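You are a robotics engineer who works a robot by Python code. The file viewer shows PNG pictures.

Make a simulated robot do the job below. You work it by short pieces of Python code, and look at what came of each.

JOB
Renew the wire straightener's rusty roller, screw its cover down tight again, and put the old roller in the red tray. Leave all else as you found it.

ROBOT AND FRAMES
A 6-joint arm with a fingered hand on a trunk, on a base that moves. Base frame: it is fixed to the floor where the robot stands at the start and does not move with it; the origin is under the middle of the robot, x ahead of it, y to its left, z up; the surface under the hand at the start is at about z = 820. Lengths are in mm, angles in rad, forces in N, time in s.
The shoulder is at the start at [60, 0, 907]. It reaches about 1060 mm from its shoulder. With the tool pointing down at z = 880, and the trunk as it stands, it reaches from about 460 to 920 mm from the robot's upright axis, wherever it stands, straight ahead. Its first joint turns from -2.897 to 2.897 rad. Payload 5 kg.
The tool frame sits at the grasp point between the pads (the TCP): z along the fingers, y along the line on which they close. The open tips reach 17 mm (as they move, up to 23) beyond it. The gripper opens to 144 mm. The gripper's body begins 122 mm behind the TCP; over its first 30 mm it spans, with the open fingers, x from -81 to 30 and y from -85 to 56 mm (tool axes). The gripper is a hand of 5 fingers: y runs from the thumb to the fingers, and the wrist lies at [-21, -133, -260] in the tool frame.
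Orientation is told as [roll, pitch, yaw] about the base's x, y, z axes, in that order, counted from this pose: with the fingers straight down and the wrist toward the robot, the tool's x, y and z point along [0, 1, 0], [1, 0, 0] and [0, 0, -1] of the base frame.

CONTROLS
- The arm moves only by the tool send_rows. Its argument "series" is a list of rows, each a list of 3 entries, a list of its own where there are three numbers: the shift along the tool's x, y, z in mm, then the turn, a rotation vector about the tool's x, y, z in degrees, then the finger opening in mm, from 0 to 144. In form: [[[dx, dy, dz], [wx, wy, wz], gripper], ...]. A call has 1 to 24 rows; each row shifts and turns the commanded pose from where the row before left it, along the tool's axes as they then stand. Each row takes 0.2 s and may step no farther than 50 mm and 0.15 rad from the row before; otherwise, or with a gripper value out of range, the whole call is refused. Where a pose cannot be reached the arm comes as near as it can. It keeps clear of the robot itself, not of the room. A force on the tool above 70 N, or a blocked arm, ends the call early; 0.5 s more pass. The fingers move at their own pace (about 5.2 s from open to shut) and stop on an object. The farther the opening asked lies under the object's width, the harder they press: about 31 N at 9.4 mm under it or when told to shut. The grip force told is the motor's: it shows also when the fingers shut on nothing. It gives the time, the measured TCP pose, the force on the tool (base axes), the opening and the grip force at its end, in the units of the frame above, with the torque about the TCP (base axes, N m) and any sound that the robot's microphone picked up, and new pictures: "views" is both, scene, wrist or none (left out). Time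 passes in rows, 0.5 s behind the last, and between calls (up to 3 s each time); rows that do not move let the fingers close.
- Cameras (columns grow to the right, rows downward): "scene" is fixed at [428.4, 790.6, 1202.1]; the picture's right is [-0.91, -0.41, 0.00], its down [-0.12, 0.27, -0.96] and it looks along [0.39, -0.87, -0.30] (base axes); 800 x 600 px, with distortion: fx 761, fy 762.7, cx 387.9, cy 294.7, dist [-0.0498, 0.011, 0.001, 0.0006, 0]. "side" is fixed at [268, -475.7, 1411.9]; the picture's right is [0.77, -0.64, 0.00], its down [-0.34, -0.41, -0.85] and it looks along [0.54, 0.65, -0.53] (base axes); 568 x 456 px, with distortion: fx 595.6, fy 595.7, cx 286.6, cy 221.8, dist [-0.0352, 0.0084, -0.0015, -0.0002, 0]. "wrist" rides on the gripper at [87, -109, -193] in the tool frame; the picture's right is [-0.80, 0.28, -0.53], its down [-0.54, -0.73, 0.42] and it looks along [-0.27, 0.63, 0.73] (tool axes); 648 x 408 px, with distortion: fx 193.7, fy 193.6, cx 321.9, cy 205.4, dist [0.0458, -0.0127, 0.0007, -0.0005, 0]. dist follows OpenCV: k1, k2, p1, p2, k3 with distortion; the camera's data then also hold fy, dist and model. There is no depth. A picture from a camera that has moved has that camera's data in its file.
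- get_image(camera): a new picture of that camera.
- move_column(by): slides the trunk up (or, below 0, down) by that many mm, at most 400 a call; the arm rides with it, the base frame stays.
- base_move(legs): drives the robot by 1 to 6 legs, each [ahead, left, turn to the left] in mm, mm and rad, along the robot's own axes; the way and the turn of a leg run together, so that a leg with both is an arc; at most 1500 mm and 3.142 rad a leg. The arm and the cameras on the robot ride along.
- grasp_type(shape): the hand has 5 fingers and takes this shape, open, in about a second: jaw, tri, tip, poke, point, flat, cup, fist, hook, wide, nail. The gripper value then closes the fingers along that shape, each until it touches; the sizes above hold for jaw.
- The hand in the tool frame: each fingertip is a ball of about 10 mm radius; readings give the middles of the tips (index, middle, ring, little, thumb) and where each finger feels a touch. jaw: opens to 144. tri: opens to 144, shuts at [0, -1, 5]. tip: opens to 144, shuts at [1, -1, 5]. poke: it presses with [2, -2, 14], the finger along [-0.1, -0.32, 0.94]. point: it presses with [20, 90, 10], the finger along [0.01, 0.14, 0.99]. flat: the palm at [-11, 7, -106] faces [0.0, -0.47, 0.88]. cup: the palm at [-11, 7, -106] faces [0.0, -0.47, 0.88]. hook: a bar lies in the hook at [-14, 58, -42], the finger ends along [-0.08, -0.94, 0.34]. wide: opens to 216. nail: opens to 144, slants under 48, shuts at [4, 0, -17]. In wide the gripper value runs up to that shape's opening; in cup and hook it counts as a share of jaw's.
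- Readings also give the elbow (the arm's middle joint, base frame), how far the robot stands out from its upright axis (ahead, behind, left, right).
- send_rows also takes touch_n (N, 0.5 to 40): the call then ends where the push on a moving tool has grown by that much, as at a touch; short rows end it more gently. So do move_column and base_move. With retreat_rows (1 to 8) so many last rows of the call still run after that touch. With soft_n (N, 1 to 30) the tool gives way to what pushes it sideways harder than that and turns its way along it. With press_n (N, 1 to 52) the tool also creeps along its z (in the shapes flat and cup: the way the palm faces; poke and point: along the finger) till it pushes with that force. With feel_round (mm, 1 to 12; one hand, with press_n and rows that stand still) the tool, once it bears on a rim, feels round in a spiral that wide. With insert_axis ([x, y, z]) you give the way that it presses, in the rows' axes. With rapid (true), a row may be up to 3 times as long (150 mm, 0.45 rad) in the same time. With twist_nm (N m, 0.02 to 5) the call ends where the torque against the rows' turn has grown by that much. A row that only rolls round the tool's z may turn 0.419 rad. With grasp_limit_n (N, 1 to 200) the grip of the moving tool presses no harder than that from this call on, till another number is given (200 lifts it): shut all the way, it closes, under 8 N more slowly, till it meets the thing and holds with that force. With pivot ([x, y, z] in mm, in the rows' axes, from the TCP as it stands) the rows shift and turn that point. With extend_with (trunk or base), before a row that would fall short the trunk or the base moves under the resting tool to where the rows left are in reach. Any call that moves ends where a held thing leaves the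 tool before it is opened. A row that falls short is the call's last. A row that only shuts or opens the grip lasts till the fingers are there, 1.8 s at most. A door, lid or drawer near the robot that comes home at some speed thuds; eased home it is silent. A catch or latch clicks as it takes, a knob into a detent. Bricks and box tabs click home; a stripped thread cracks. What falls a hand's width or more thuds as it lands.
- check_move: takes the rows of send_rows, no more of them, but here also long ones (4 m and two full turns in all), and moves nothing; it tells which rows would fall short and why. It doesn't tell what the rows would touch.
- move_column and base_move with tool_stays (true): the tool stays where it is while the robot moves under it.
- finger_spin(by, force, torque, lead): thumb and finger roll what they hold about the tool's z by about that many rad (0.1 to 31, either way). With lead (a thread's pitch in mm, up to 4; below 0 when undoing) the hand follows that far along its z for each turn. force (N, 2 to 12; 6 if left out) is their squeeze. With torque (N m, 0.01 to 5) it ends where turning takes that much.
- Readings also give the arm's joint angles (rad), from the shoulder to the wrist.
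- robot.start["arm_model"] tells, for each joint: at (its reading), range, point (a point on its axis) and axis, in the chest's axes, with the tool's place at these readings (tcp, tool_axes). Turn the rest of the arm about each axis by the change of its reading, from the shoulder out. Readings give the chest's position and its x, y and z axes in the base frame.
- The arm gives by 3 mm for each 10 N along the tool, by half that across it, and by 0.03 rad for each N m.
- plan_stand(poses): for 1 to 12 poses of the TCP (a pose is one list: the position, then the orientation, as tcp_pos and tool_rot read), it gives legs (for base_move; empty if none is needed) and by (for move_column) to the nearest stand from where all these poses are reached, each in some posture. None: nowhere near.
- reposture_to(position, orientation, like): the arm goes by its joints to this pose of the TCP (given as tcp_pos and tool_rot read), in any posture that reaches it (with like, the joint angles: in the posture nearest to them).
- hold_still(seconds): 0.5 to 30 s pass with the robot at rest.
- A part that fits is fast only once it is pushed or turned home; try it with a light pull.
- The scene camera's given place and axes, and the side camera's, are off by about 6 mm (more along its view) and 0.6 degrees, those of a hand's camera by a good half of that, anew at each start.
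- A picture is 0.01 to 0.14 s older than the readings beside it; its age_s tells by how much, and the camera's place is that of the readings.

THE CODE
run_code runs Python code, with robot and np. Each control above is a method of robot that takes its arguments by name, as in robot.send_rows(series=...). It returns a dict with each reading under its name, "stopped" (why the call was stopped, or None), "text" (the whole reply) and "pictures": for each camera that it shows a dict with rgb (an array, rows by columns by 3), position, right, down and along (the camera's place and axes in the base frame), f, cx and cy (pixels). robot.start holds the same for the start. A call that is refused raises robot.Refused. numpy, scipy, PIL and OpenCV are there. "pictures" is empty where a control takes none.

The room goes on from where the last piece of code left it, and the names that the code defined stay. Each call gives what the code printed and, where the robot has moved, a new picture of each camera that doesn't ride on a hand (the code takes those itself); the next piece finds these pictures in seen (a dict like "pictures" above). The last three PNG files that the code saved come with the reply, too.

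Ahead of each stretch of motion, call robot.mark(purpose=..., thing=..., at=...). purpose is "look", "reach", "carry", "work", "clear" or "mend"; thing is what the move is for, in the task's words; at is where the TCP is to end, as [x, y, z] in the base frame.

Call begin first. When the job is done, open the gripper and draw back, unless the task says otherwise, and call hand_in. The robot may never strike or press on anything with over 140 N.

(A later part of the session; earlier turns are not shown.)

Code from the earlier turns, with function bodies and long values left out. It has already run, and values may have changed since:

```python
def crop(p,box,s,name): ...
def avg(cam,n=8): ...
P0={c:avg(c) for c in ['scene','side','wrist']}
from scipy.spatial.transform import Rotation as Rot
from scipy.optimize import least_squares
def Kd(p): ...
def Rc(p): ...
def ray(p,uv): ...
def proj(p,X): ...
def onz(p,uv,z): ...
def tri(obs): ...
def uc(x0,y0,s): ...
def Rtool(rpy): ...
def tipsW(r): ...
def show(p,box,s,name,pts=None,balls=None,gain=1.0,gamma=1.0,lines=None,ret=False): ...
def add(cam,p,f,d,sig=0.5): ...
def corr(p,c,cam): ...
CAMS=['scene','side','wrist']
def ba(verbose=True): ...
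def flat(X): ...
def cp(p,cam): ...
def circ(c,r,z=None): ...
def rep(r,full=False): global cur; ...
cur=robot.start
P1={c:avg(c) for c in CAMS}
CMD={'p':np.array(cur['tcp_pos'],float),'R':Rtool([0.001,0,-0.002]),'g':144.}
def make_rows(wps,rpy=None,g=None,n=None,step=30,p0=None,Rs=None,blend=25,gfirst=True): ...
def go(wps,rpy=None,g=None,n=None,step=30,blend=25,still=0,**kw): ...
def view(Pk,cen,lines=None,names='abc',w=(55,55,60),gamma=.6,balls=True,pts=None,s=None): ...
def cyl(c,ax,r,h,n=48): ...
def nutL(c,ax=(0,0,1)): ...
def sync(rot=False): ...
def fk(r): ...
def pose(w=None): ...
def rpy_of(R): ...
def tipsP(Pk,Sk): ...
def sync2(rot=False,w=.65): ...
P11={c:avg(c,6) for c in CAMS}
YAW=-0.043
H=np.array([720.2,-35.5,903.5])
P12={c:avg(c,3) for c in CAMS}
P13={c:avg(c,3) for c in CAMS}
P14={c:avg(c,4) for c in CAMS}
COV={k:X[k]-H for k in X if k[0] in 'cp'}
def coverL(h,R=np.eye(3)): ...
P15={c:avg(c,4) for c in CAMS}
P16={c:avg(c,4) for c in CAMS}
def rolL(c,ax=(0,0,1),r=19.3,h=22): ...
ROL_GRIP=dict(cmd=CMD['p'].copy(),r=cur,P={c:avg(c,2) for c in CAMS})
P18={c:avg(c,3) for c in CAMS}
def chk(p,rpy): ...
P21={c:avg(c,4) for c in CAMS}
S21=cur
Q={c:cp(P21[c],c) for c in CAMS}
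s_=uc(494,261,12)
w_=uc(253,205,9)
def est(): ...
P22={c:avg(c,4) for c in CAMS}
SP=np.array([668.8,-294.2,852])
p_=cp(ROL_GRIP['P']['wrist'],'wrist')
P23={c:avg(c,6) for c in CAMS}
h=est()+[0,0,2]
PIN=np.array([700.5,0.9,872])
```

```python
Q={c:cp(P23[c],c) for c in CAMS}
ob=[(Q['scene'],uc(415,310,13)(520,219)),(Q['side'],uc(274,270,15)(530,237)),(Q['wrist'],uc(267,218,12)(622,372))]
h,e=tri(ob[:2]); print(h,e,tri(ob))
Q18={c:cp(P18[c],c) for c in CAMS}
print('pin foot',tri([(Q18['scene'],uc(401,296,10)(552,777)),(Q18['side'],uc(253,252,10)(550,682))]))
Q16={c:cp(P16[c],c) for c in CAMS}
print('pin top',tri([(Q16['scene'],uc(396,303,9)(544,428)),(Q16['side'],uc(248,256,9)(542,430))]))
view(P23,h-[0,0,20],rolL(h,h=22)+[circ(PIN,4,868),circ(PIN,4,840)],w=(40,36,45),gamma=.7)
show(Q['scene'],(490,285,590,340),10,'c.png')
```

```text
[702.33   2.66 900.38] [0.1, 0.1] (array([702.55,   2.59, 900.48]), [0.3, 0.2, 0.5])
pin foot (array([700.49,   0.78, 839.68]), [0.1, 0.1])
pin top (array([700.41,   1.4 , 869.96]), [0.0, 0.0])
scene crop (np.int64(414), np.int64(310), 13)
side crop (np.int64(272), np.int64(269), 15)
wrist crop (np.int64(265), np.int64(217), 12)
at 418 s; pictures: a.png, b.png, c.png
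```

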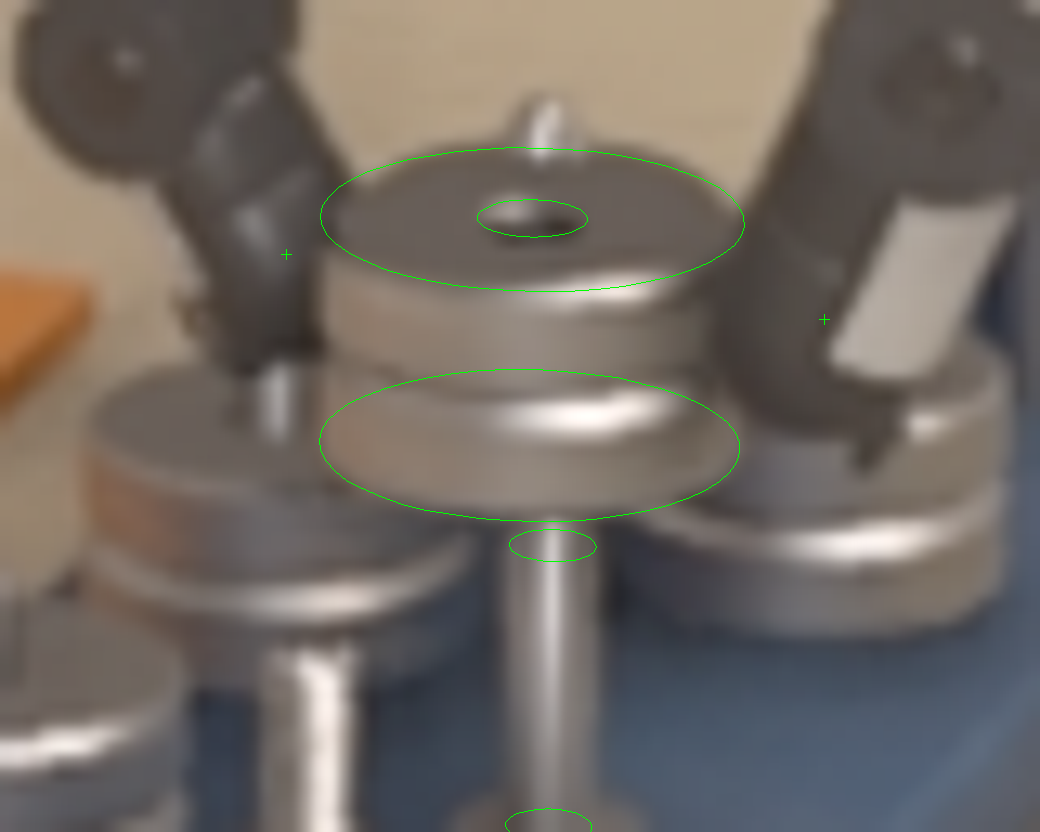

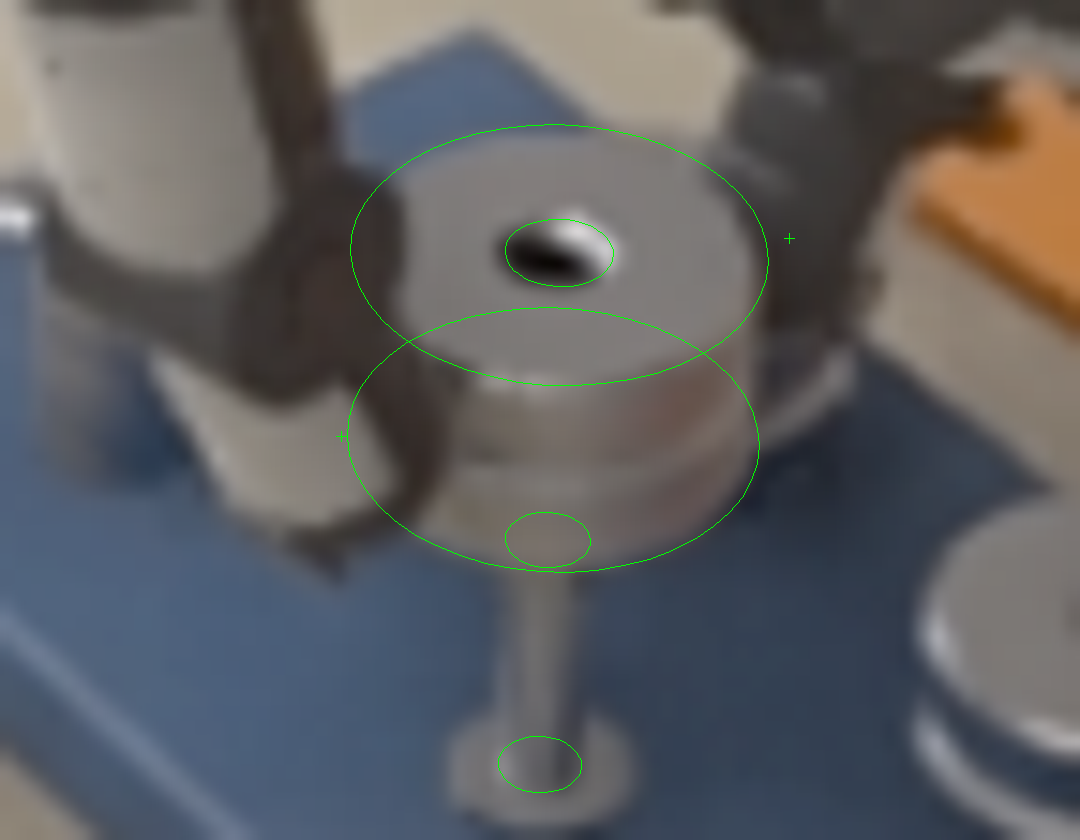

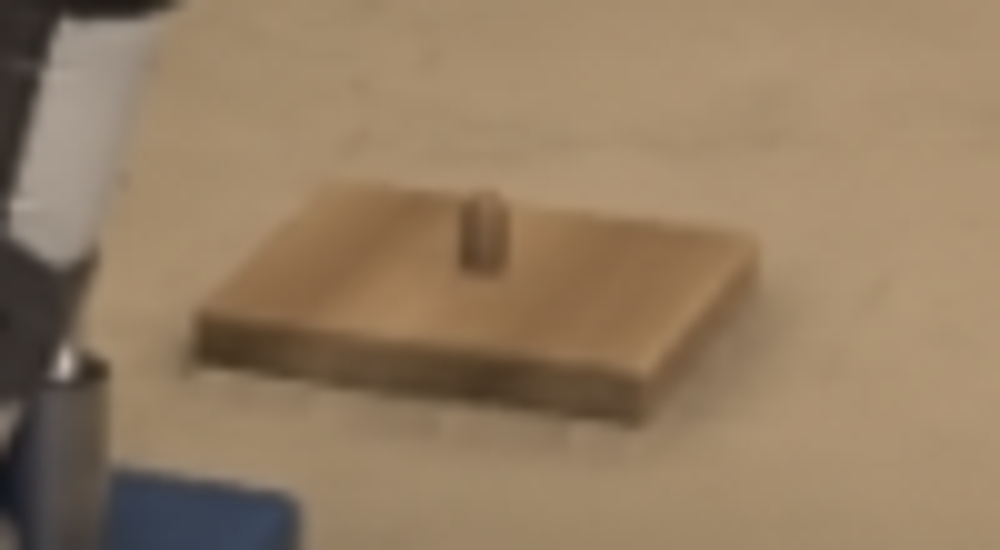

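```python
p=CMD['p']+[-2.1,-1.7,0]
r=go([p+[0,0,-3],p+[0,0,-42]],n=14,blend=2,touch_n=6)
P24={c:avg(c,4) for c in CAMS}; S24=cur; print(est())
h=np.array([700.5,1,est()[2]+2.8])
view(P24,h-[0,0,10],rolL(h,h=22),w=(45,40,50),gamma=.7)
```

```text
clock: 420.9 | tcp_pos: [701.5, -4.0, 859.0] | tool_rot: [0.003, -0.001, -0.042] | contact_force: [-0.2, -1.6, 3.3] | moment: [-0.04, -0.04, -0.01] | grip_width: 29.6 | grip_force: 14.4 | fingertips: [[-0.1, 23.9, 6.1], [-11.8, -3.1, -83.9], [-34.9, -5.4, -92.9], [-52.2, -8.6, -99.6], [1.5, -28.2, 3.8]] | touch: [[1.4, 18.4, 6.8], -, -, -, [2.8, -20.1, 3.7]] | joints allow a turn about the tool's z of: [2.269, 0.0]
cmd [697.9  -0.7 855. ]
[700.92  -3.71 859.52]
scene crop (np.int64(411), np.int64(328), 12)
side crop (np.int64(268), np.int64(281), 13)
wrist crop (np.int64(263), np.int64(210), 11)
at 421 s; pictures: scene, side, a.png, b.png, c.png
```

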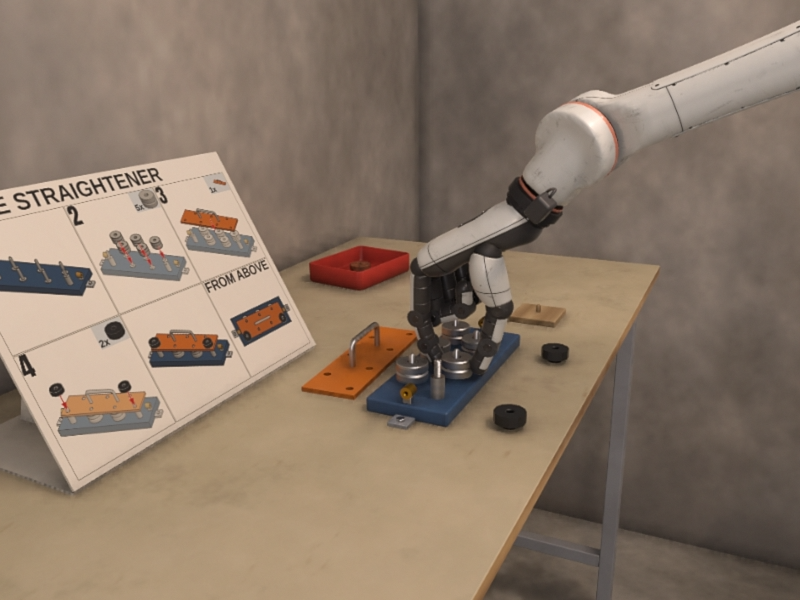

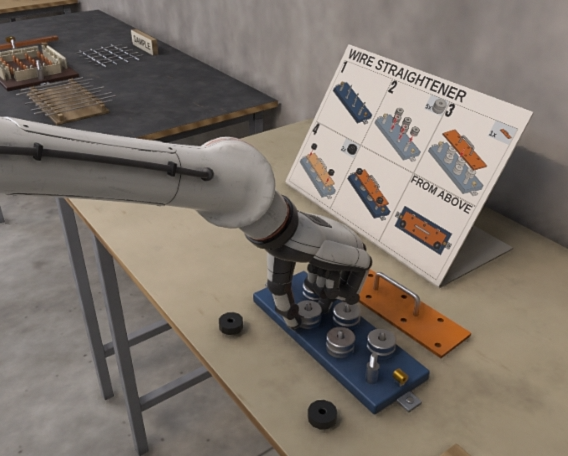

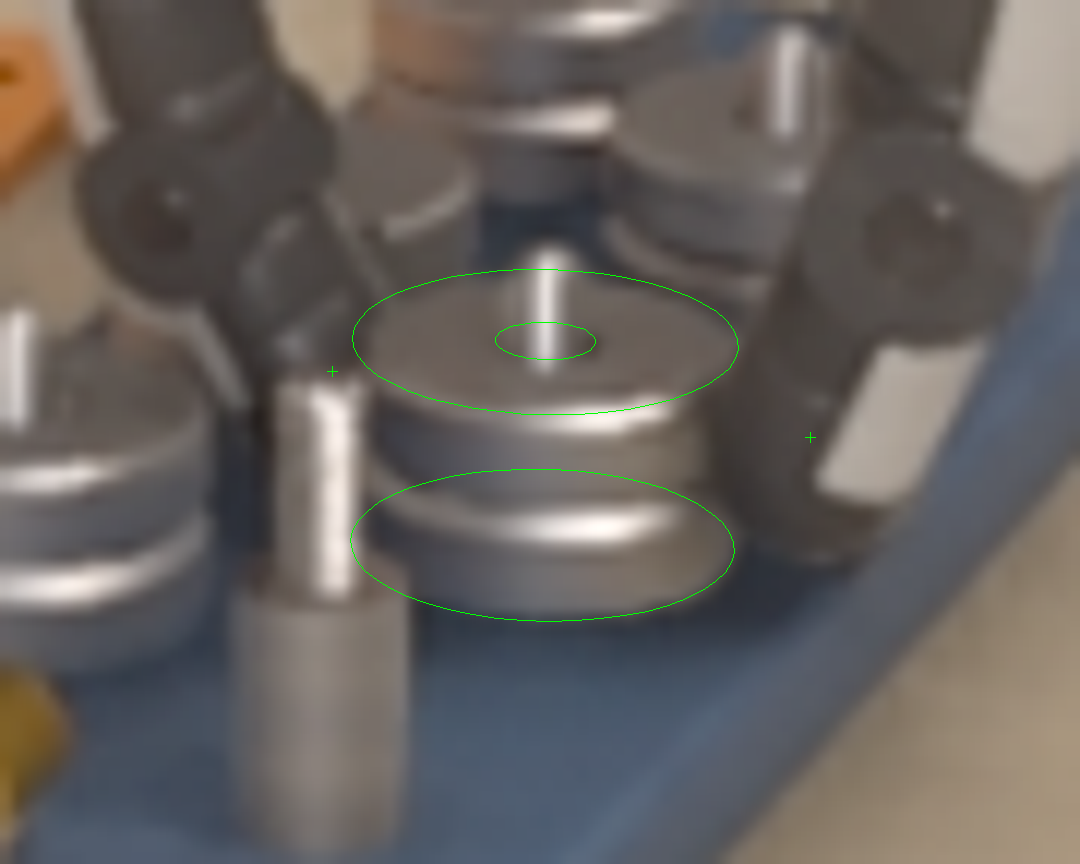

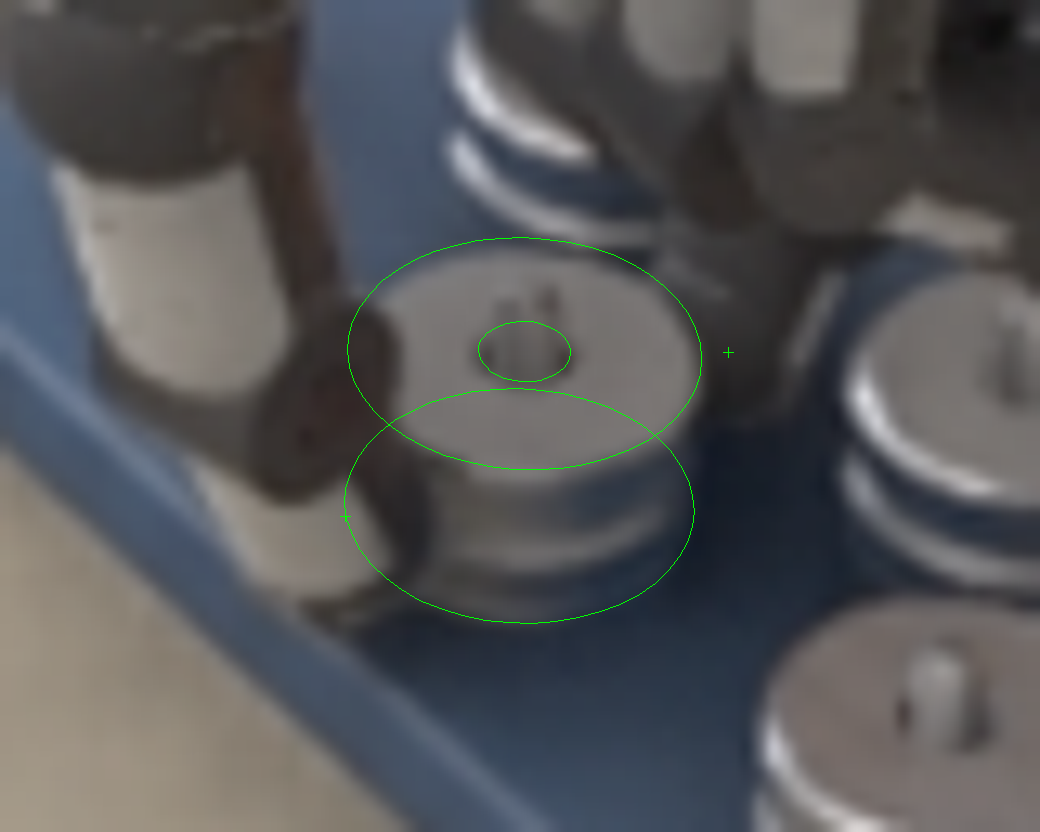

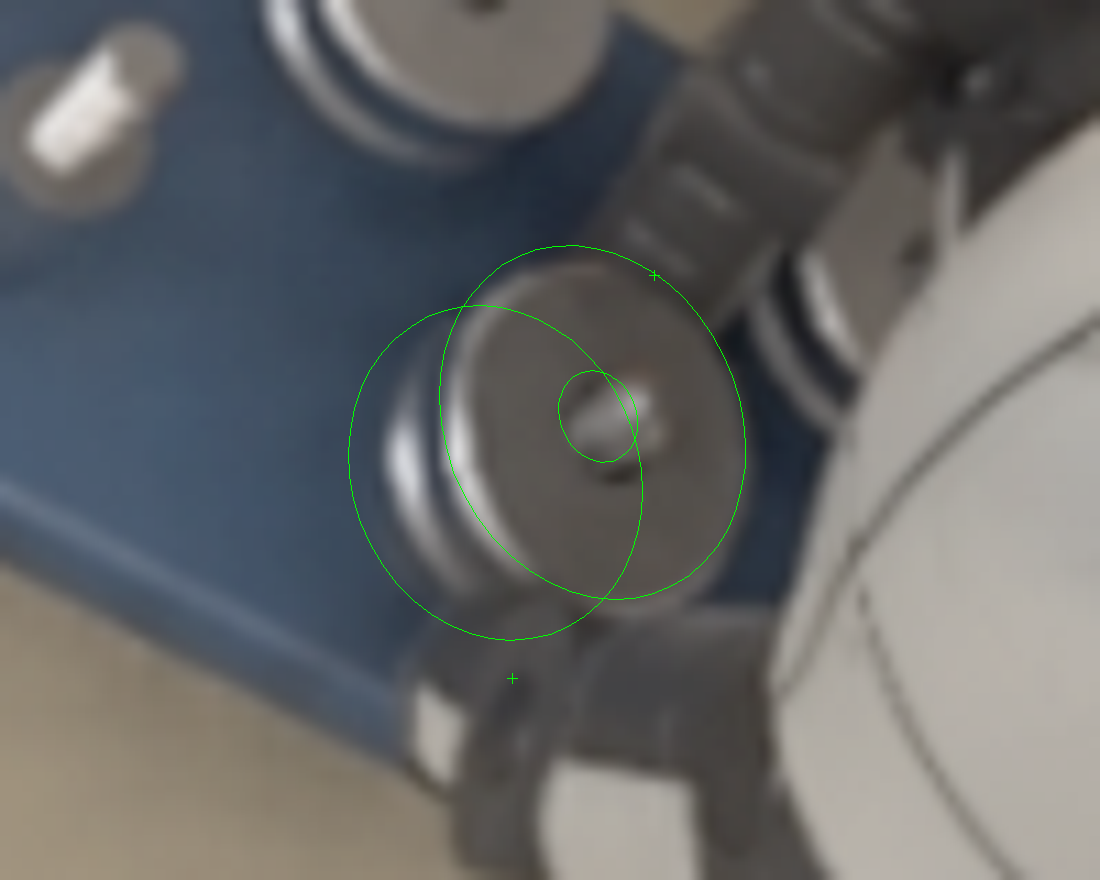

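```python
robot.mark(purpose='clear',thing='new roller',at=[700,-3,900])
r=go([CMD['p']],g=46,n=1)
CMD['p']=est(); print(CMD['p']); CMD['R']=Rtool([.003,0,-.043])
robot.mark(purpose='reach',thing='cover handle',at=[841,-40,864])
r=go([[700.5,-3,925],[775,-22,930]],rpy=[0,0,-.043],n=7,blend=35)
r=rep(robot.grasp_type(shape='tri')); CMD['g']=144
P25={c:avg(c,4) for c in CAMS}; S25=cur
from scipy.ndimage import map_coordinates
from scipy.spatial import ConvexHull
# cover frame: origin at the handle bar's middle, axes along the plate
DIM=np.array([-38.0,32.8,-117,117,-39.8,-34.9])
def cov_R(q): return Rot.from_euler('xyz',q[3:6]).as_matrix()
def corners(D): return np.array([[D[i],D[2+j],D[4+k]] for i in (0,1) for j in (0,1) for k in (0,1)])
def samp(img,uv): return np.stack([map_coordinates(img[...,c],[uv[...,1],uv[...,0]],order=1,mode='nearest') for c in range(3)],-1)
def isor(c): return (c[...,0]>70)&(c[...,2]<.36*c[...,0])&(c[...,1]<.62*c[...,0])
def edge_obs(p,q,D,rng=3):
    img=p['rgb'].astype(float); Cn=corners(D); W=q[:3]+Cn@cov_R(q).T
    c=(W-p['position'])@Rc(p).T; hv=ConvexHull(c[:,:2]/c[:,2:]).vertices; cen=proj(p,W.mean(0))[0]
    out=[]
    for a,b in zip(hv,np.roll(hv,-1)):
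        if np.linalg.norm(Cn[a]-Cn[b])<20: continue
        n=int(np.linalg.norm(np.diff(proj(p,W[[a,b]]),axis=0))/2)
        for t in np.linspace(.06,.94,n):
            x=W[a]*(1-t)+W[b]*t; u=proj(p,[x,x+.001*(W[b]-W[a])]); d=u[1]-u[0]; nn=np.array([d[1],-d[0]])/np.linalg.norm(d)
            if nn@(u[0]-cen)<0: nn=-nn
            s=np.arange(-rng,rng+.01,.25); pr=samp(img,u[0]+s[:,None]*nn); ci,co=pr[0],pr[-1]
            if not isor(ci) or isor(co) or np.linalg.norm(ci-co)<45: continue
            if co.max()<75 and co[2]<1.25*co[0]: continue
            al=(pr-co)@(ci-co)/np.sum((ci-co)**2); k=np.where((al[:-1]>=.5)&(al[1:]<.5))[0]
            if len(k)!=1: continue
            k=k[0]; s0=s[k]+.25*(al[k]-.5)/(al[k]-al[k+1])
            out.append((a,b,t,u[0]+s0*nn,nn))
    return out
def fit_cover(Pk,q0,cams=('scene','side'),D=None,fitD=False,rngs=(7,5,3,2.5,2.5),flat=False):
    q=np.array(q0,float); D=DIM.copy() if D is None else D.copy()
    ps=[cp(Pk[c],c) for c in cams]
    for rng in rngs:
        E=[edge_obs(p,q,D,rng) for p in ps]
        E=[tuple(np.array(z) for z in zip(*e)) for e in E]
        def res(x):
            qq,DD=(q,x) if fitD else (x,D)
            W=qq[:3]+corners(DD)@cov_R(qq).T; r=[]
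            for p,(a,b,t,u,nn) in zip(ps,E): r.append(np.sum((proj(p,W[a]*(1-t[:,None])+W[b]*t[:,None])-u)*nn,1))
            if fitD: r.append((x-DIM)*np.array([.1,.1,.1,.1,3,10]))
            if flat: r.append(qq[3:5]*3000)
            return np.concatenate(r)
        s=least_squares(res,D if fitD else q,loss='cauchy',f_scale=rng/8,x_scale=np.ones(6) if fitD else [1,1,1,.01,.01,.01])
        if fitD: D=s.x
        else: q=s.x
    print('n',[len(e[0]) for e in E],'med',np.median(np.abs(s.fun)).round(2),'pos',q[:3],'rpy',q[3:].round(4).tolist(),D if fitD else '')
    return D if fitD else q
QSEAT=np.r_[H,0,0,YAW]
DIM=fit_cover(P11,QSEAT,fitD=True,rngs=(3,2.5,2.5))
for Pk in [P1,P11,P12,P13]: fit_cover(Pk,QSEAT,rngs=(3,2.5,2.5))
fit_cover(P13,QSEAT,cams=('wrist',),rngs=(4,3,2.5,2.5))
fit_cover(P14,QSEAT+[0,0,38,0,0,.01]);fit_cover(P14,QSEAT+[0,0,38,0,0,.01],cams=('wrist',))
fit_cover(P15,[841,-41,860.5,0,0,.02]); fit_cover(P15,[841,-41,860.5,0,0,.02],cams=('wrist',))
qt=fit_cover(P25,[841,-41,860.5,0,0,.02])
qt=fit_cover(P25,qt,flat=True)
R_s=cov_R(QSEAT)
HOL={k:R_s.T@v for k,v in COV.items() if k[0] in 'ps'}
def coverL(q):
    R=cov_R(q); W=q[:3]+corners(DIM)@R.T
    return [W[[1,3,7,5,1]],q[:3]+np.array([[0,40,-35],[0,40,0],[0,-40,0],[0,-40,-35]])@R.T]+[circ(q[:3]+R@v,4.8) for v in HOL.values()]
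view(P25,qt[:3]-[50,0,30],coverL(qt),w=(110,110,130),gamma=.7,balls=False)
```

```text
clock: 423.2 | tcp_pos: [701.4, -4.0, 859.0] | tool_rot: [0.004, 0.0, -0.045] | contact_force: [0.9, -0.3, -0.4] | mean force: [0.13, -0.31, 0.25] | moment: [0.02, -0.02, 0.04] | grip_width: 45.4 | grip_force: 0.1 | fingertips: [[-0.2, 32.3, 6.3], [-12.2, -6.5, -68.2], [-35.2, -10.0, -80.7], [-52.2, -11.1, -89.9], [0.3, -34.3, 3.0]] | joints allow a turn about the tool's z of: [0.0, -1.92]
cmd [697.9  -0.7 855. ]
[701.17  -3.61 859.46]
clock: 425.1 | tcp_pos: [775.6, -22.6, 926.1] | tool_rot: [-0.004, 0.0, -0.045] | contact_force: [0.4, -0.3, -1.0] | moment: [0.02, -0.01, 0.0] | grip_width: 45.4 | grip_force: 0.0 | fingertips: [[-0.2, 32.3, 6.3], [-11.3, -6.1, -66.5], [-35.0, -10.4, -78.7], [-52.0, -12.1, -87.3], [0.3, -34.3, 3.0]] | joints allow a turn about the tool's z of: [1.571, -1.396]
cmd [775. -22. 930.]
clock: 426.0 | tcp_pos: [775.5, -22.3, 926.2] | tool_rot: [-0.005, -0.002, -0.043] | contact_force: [-0.5, -0.7, -0.1] | moment: [-0.05, -0.04, -0.03] | grip_width: 135.4 | grip_force: 0.1 | fingertips: [[10.7, 80.1, 5.6], [-13.2, 74.3, 5.4], [-35.0, -10.4, -78.7], [-52.0, -12.1, -87.3], [-0.7, -81.9, 3.5]]
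n [89, 76] med 0.12 pos [720.2 -35.5 903.5] rpy [0.0, 0.0, -0.043] [ -37.72   32.27 -115.45  117.26  -39.82  -34.9 ]
n [78, 92] med 0.09 pos [719.52 -35.78 903.3 ] rpy [0.0002, -0.0222, -0.0439] 
n [89, 75] med 0.13 pos [720.33 -35.36 903.44] rpy [-0.0013, 0.0015, -0.0438] 
n [81, 94] med 0.12 pos [720.14 -35.74 903.53] rpy [-0.0027, -0.0002, -0.0451] 
n [77, 97] med 0.13 pos [720.27 -35.85 903.34] rpy [-0.0013, 0.0004, -0.0445] 
n [150] med 0.07 pos [719.65 -35.46 903.19] rpy [0.008, 0.0159, -0.0409] 
n [98, 104] med 0.17 pos [719.98 -34.67 941.26] rpy [-0.0103, -0.0254, -0.0237] 
n [139] med 0.08 pos [719.78 -35.46 943.11] rpy [0.0071, -0.0107, -0.0155] 
n [121, 146] med 0.11 pos [841.36 -38.67 860.47] rpy [-0.0046, -0.0162, 0.0194] 
n [164] med 0.09 pos [840.96 -41.37 860.55] rpy [0.0119, 0.0235, 0.0235] 
n [136, 167] med 0.11 pos [841.34 -38.6  860.47] rpy [-0.0037, -0.0172, 0.0203] 
n [135, 166] med 0.25 pos [841.7  -38.58 860.54] rpy [-0.0032, -0.0001, 0.0204] 
scene crop (np.int64(289), np.int64(270), 5)
side crop (np.int64(261), np.int64(225), 5)
wrist crop (np.int64(169), np.int64(156), 4)
at 426 s; pictures: scene, side, a.png, b.png, c.png
```

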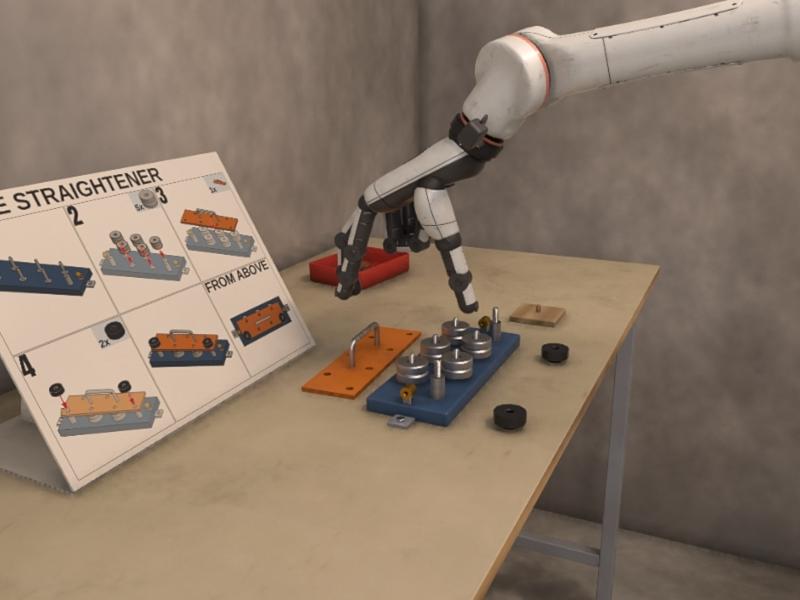

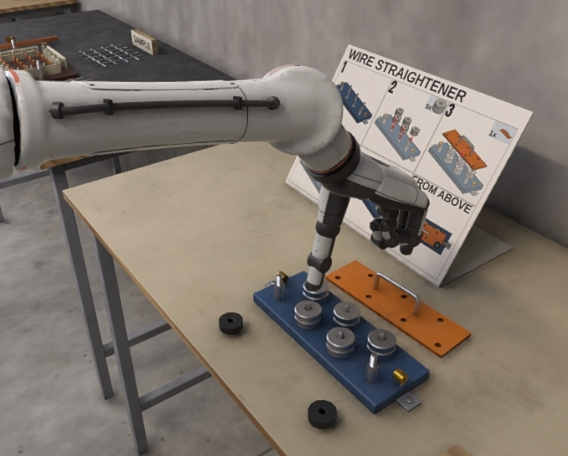

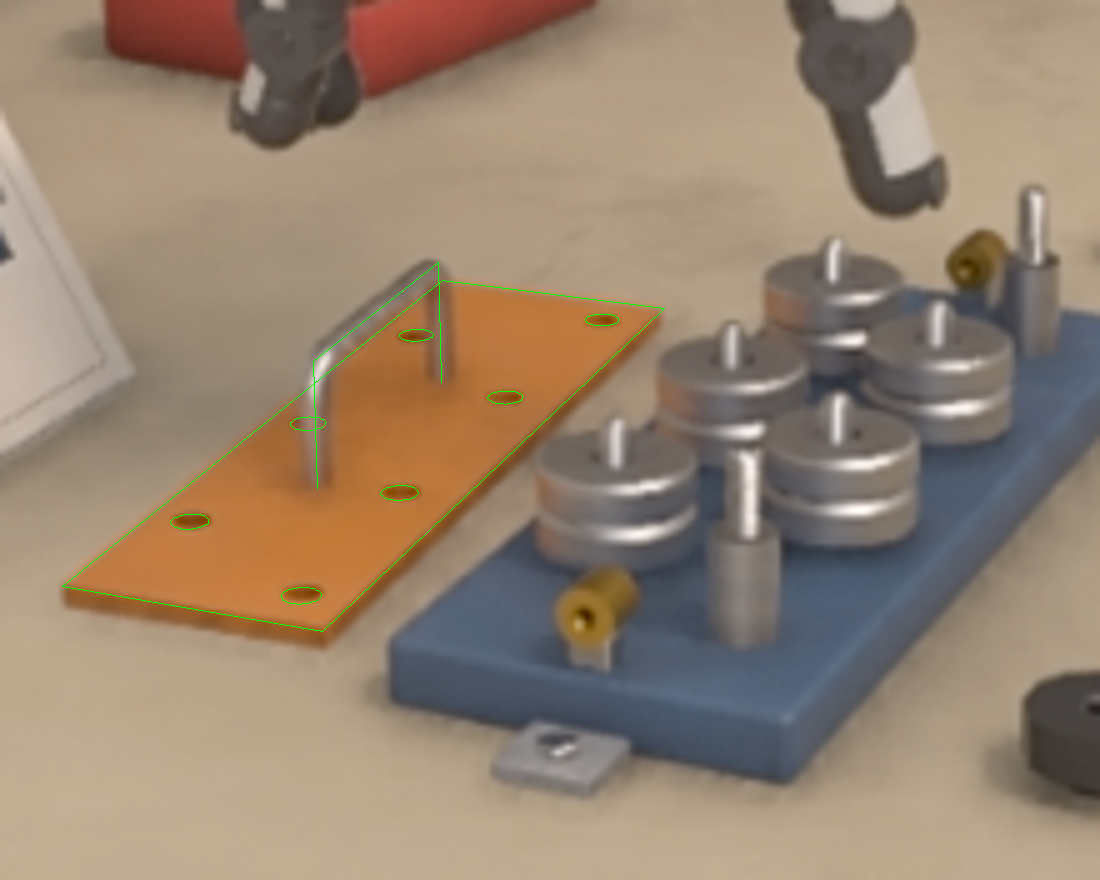

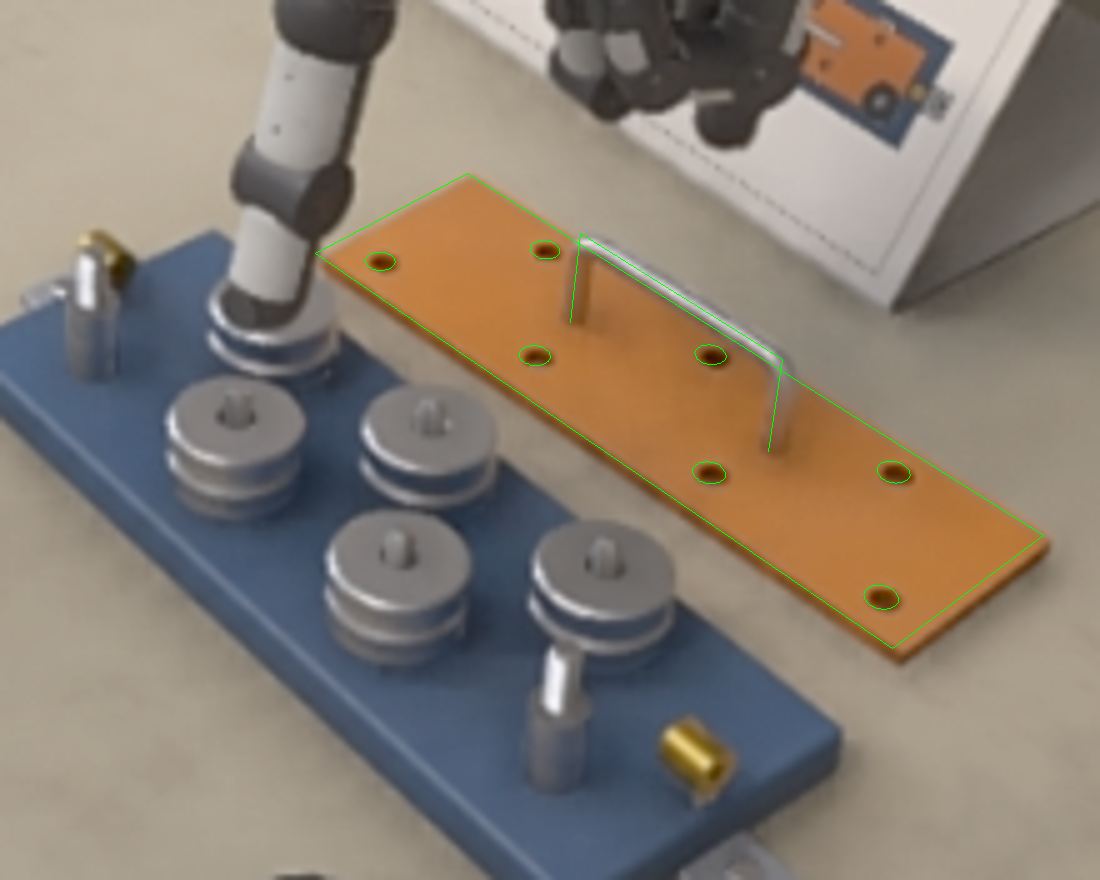

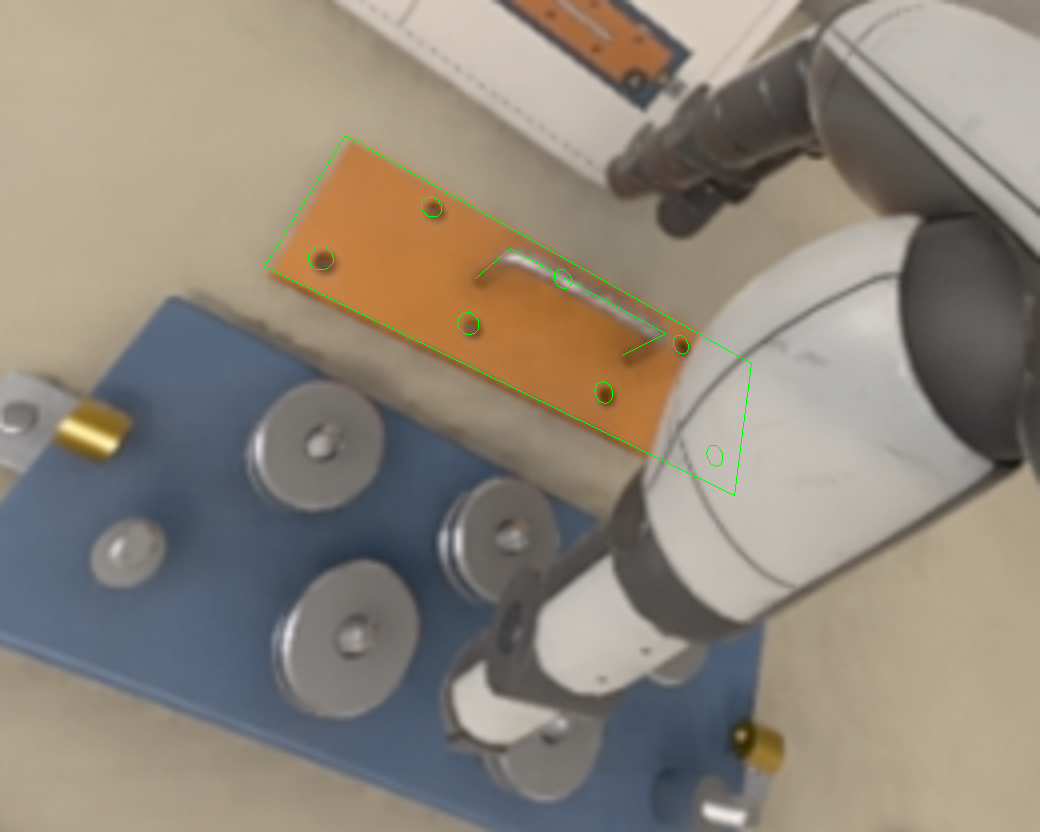

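```python
CMD['p']=est(); print(CMD['p'],rpy_of(pose()[1]).round(3).tolist()); CMD['R']=Rtool([-.003,-.001,-.044])
r=go([[840.2,-39,922],[840.2,-39,865]],rpy=[0,0,-.04],g=28,n=18,blend=40)
print(est())
P26={c:avg(c,3) for c in CAMS}; S26=cur
view(P26,qt[:3],coverL(qt),w=(50,55,60),gamma=.6)
```

```text
[775.07 -22.14 926.35] [-0.004, -0.002, -0.047]
clock: 430.0 | tcp_pos: [838.4, -37.1, 865.6] | tool_rot: [-0.005, -0.002, -0.043] | contact_force: [0.1, 0.3, 0.4] | moment: [0.0, 0.02, 0.01] | grip_width: 28.4 | grip_force: 0.0 | fingertips: [[12.7, 23.8, 5.9], [-12.8, 23.7, 5.9], [-34.1, -9.8, -78.1], [-51.3, -10.7, -86.3], [-0.5, -25.4, 4.1]] | joints allow a turn about the tool's z of: [1.222, -1.047]
cmd [840.2 -39.  865. ]
[838.85 -38.48 865.99]
scene crop (np.int64(314), np.int64(292), 11)
side crop (np.int64(341), np.int64(240), 10)
wrist crop (np.int64(257), np.int64(201), 9)
at 430 s; pictures: scene, side, a.png, b.png, c.png
```

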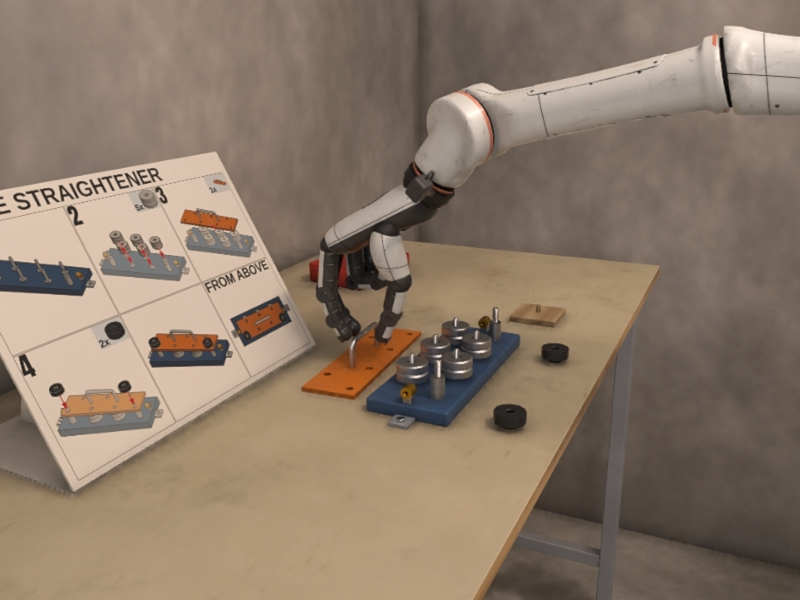

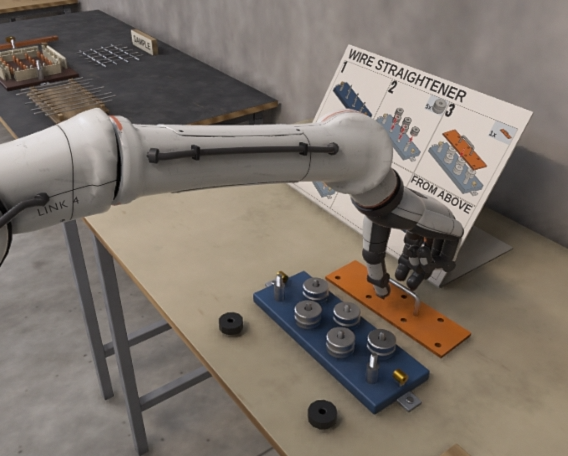

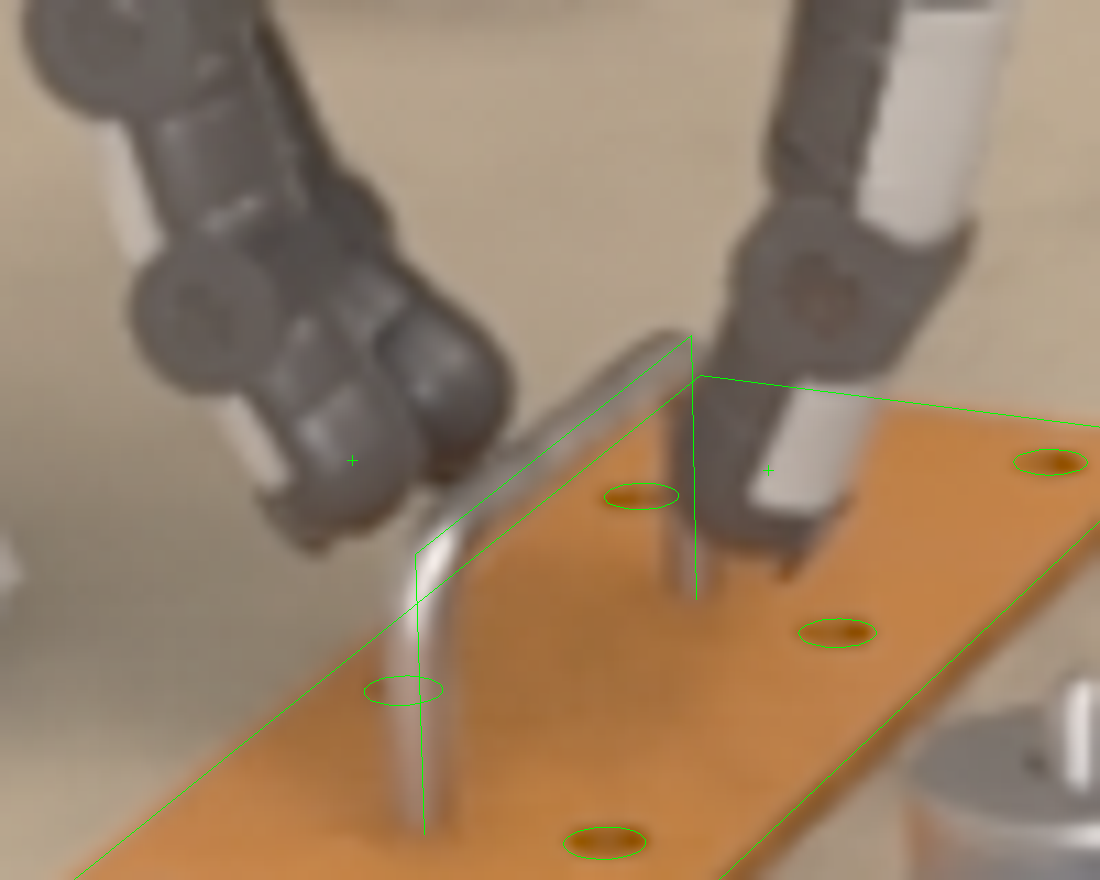

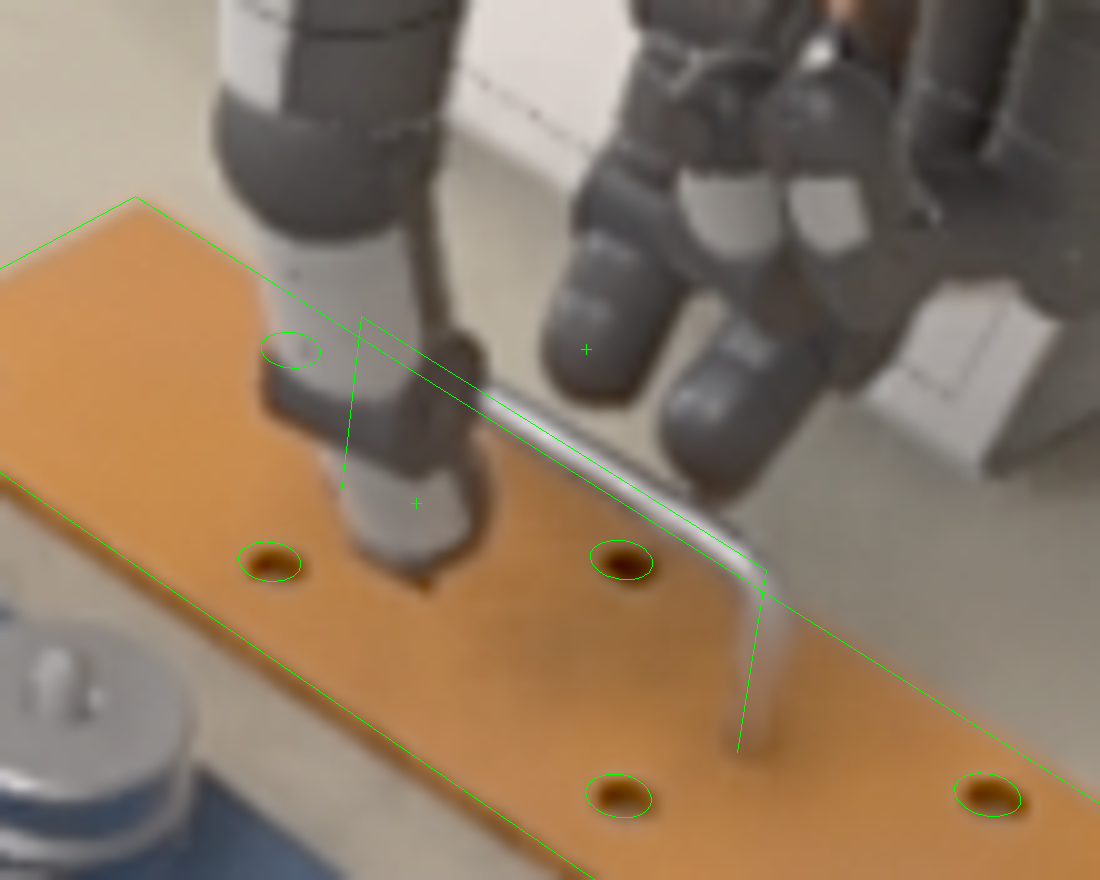

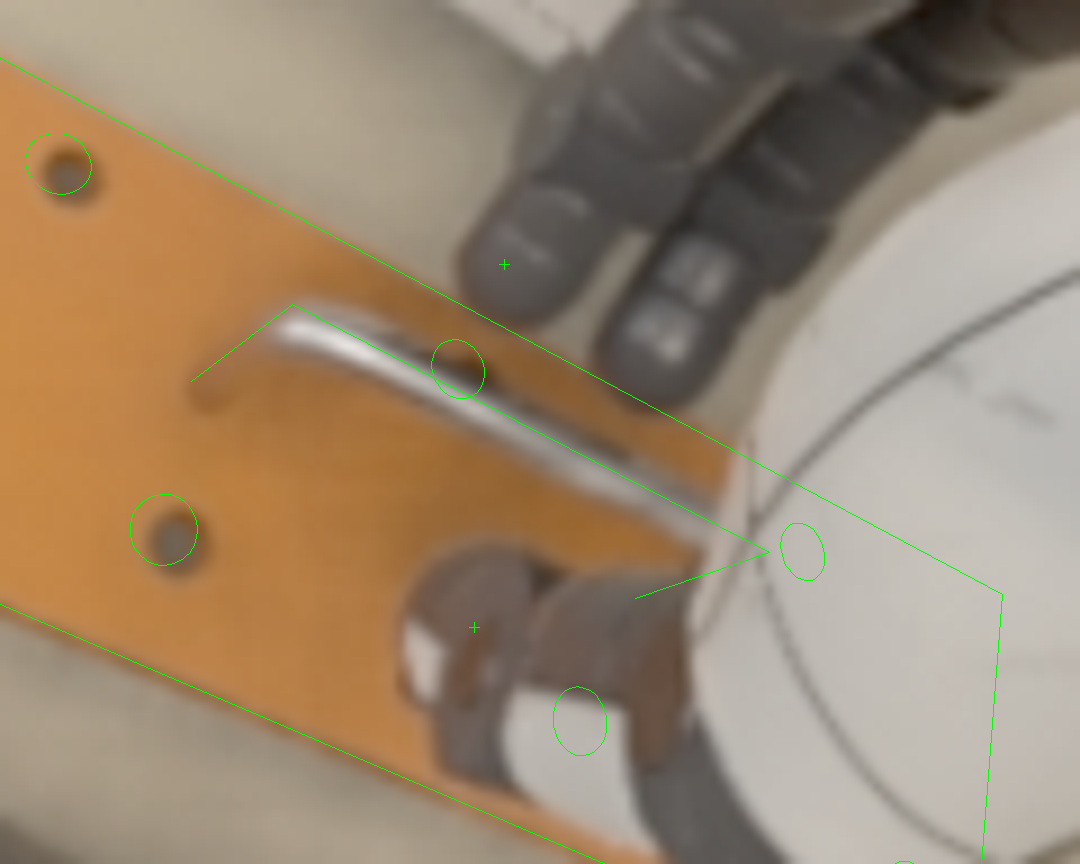

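```python
r=go([CMD['p']+[2.2,-.8,-1.8]],g=0,n=2,still=6,grasp_limit_n=22)
print(est())
P27={c:avg(c,2) for c in CAMS}
q=fit_cover(P27,qt,rngs=(4,3,2.5)); fit_cover(P27,qt,cams=('wrist',),rngs=(4,3,2.5))
robot.mark(purpose='carry',thing='cover',at=[720,-35,907])
if 2<cur['grip_width']<9:
    d=np.array([720.2-841.5,-35.6+38.8,0]); p0=CMD['p'].copy()
    # underside of the cover to 8 mm over the studs
    r=go([p0+[0,0,86],p0+d+[0,0,86],p0+d+[0,0,70]],rpy=[0,0,-.04+(YAW-q[5])],n=16,blend=22)
    P28={c:avg(c,4) for c in CAMS}; S28=cur; print(est())
    q=fit_cover(P28,QSEAT+[0,0,27,0,0,0]); fit_cover(P28,q,cams=('wrist',))
    view(P28,q[:3]-[0,0,40],coverL(q),w=(80,90,125),gamma=.7,balls=False)
```

```text
clock: 432.0 | tcp_pos: [840.1, -38.8, 861.9] | tool_rot: [-0.005, -0.002, -0.043] | contact_force: [1.1, 0.4, -0.6] | mean force: [1.67, 0.27, 0.01] | moment: [0.02, -0.04, 0.04] | grip_width: 0.5 | grip_force: 22.0 | fingertips: [[12.9, 9.5, 6.0], [-12.8, 12.0, 4.8], [-35.9, -10.1, -89.2], [-51.9, -8.7, -96.8], [-0.2, -12.7, 3.9]] | touch: [[11.9, 2.0, 3.6], [-13.6, 3.7, 3.8], -, -, [1.2, -5.0, 3.1]] | joints allow a turn about the tool's z of: [1.222, -0.873]
cmd [842.4 -39.8 863.2]
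[841.01 -38.4  862.66]
n [120, 144] med 0.11 pos [840.59 -38.75 860.51] rpy [-0.0042, -0.0146, 0.019] 
n [165] med 0.08 pos [841.5  -40.52 862.88] rpy [0.002, 0.0093, 0.0211]
at 432 s; pictures: scene, side
```

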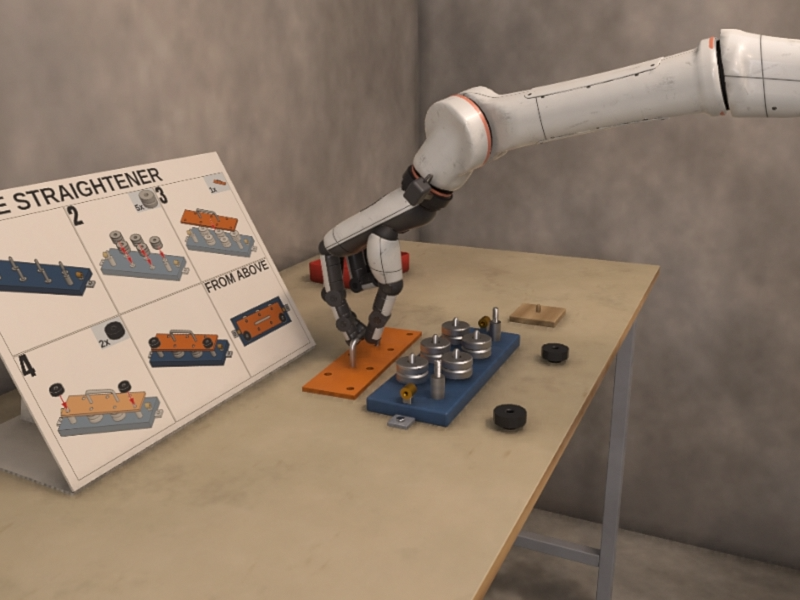

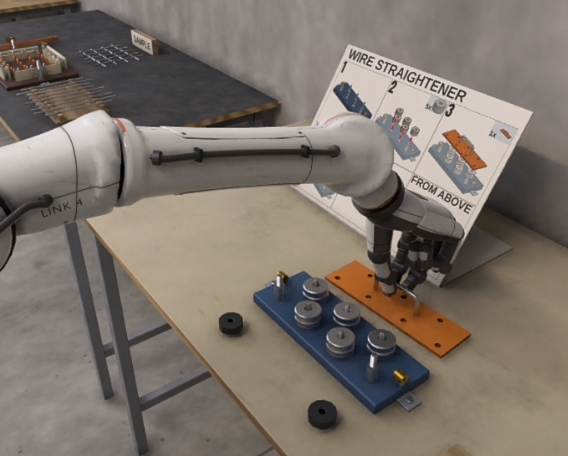

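```python
robot.mark(purpose='carry',thing='cover',at=[720,-35,907])
d=np.array([720.2-840.9,-35.6+38.8,0]); p0=CMD['p'].copy()
r=go([p0+[0,0,86],p0+d+[0,0,86],p0+d+[0,0,71]],rpy=[0,0,-.04+(YAW-q[5])],n=16,blend=22)
P28={c:avg(c,4) for c in CAMS}; S28=cur; print(est())
q=fit_cover(P28,QSEAT+[0,0,27,0,0,0]); fit_cover(P28,q,cams=('wrist',))
view(P28,q[:3]-[0,0,40],coverL(q),w=(80,90,125),gamma=.7,balls=False)
```

```text
clock: 435.7 | tcp_pos: [721.6, -36.0, 933.1] | tool_rot: [0.003, 0.0, -0.103] | contact_force: [0.9, 0.3, -7.6] | moment: [-0.04, -0.04, 0.02] | grip_width: 0.3 | grip_force: 22.2 | fingertips: [[12.9, 9.5, 6.0], [-13.2, 11.0, 5.8], [-35.1, -6.8, -93.3], [-51.9, -8.2, -99.9], [-0.2, -12.7, 3.9]] | touch: [[12.6, 2.9, 4.0], [-12.8, 3.9, 3.9], -, -, [1.2, -4.3, 2.9]] | joints allow a turn about the tool's z of: [1.92, -1.745]
cmd [721.7 -36.6 934.2]
[721.79 -35.44 933.24]
n [98, 94] med 0.13 pos [721.3  -37.   930.92] rpy [0.0227, -0.0277, -0.0461] 
n [136] med 0.06 pos [719.73 -38.46 932.47] rpy [0.0332, -0.0196, -0.0413] 
scene crop (np.int64(370), np.int64(258), 6)
side crop (np.int64(248), np.int64(228), 6)
wrist crop (np.int64(179), np.int64(158), 4)
at 436 s; pictures: scene, side, a.png, b.png, c.png
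```

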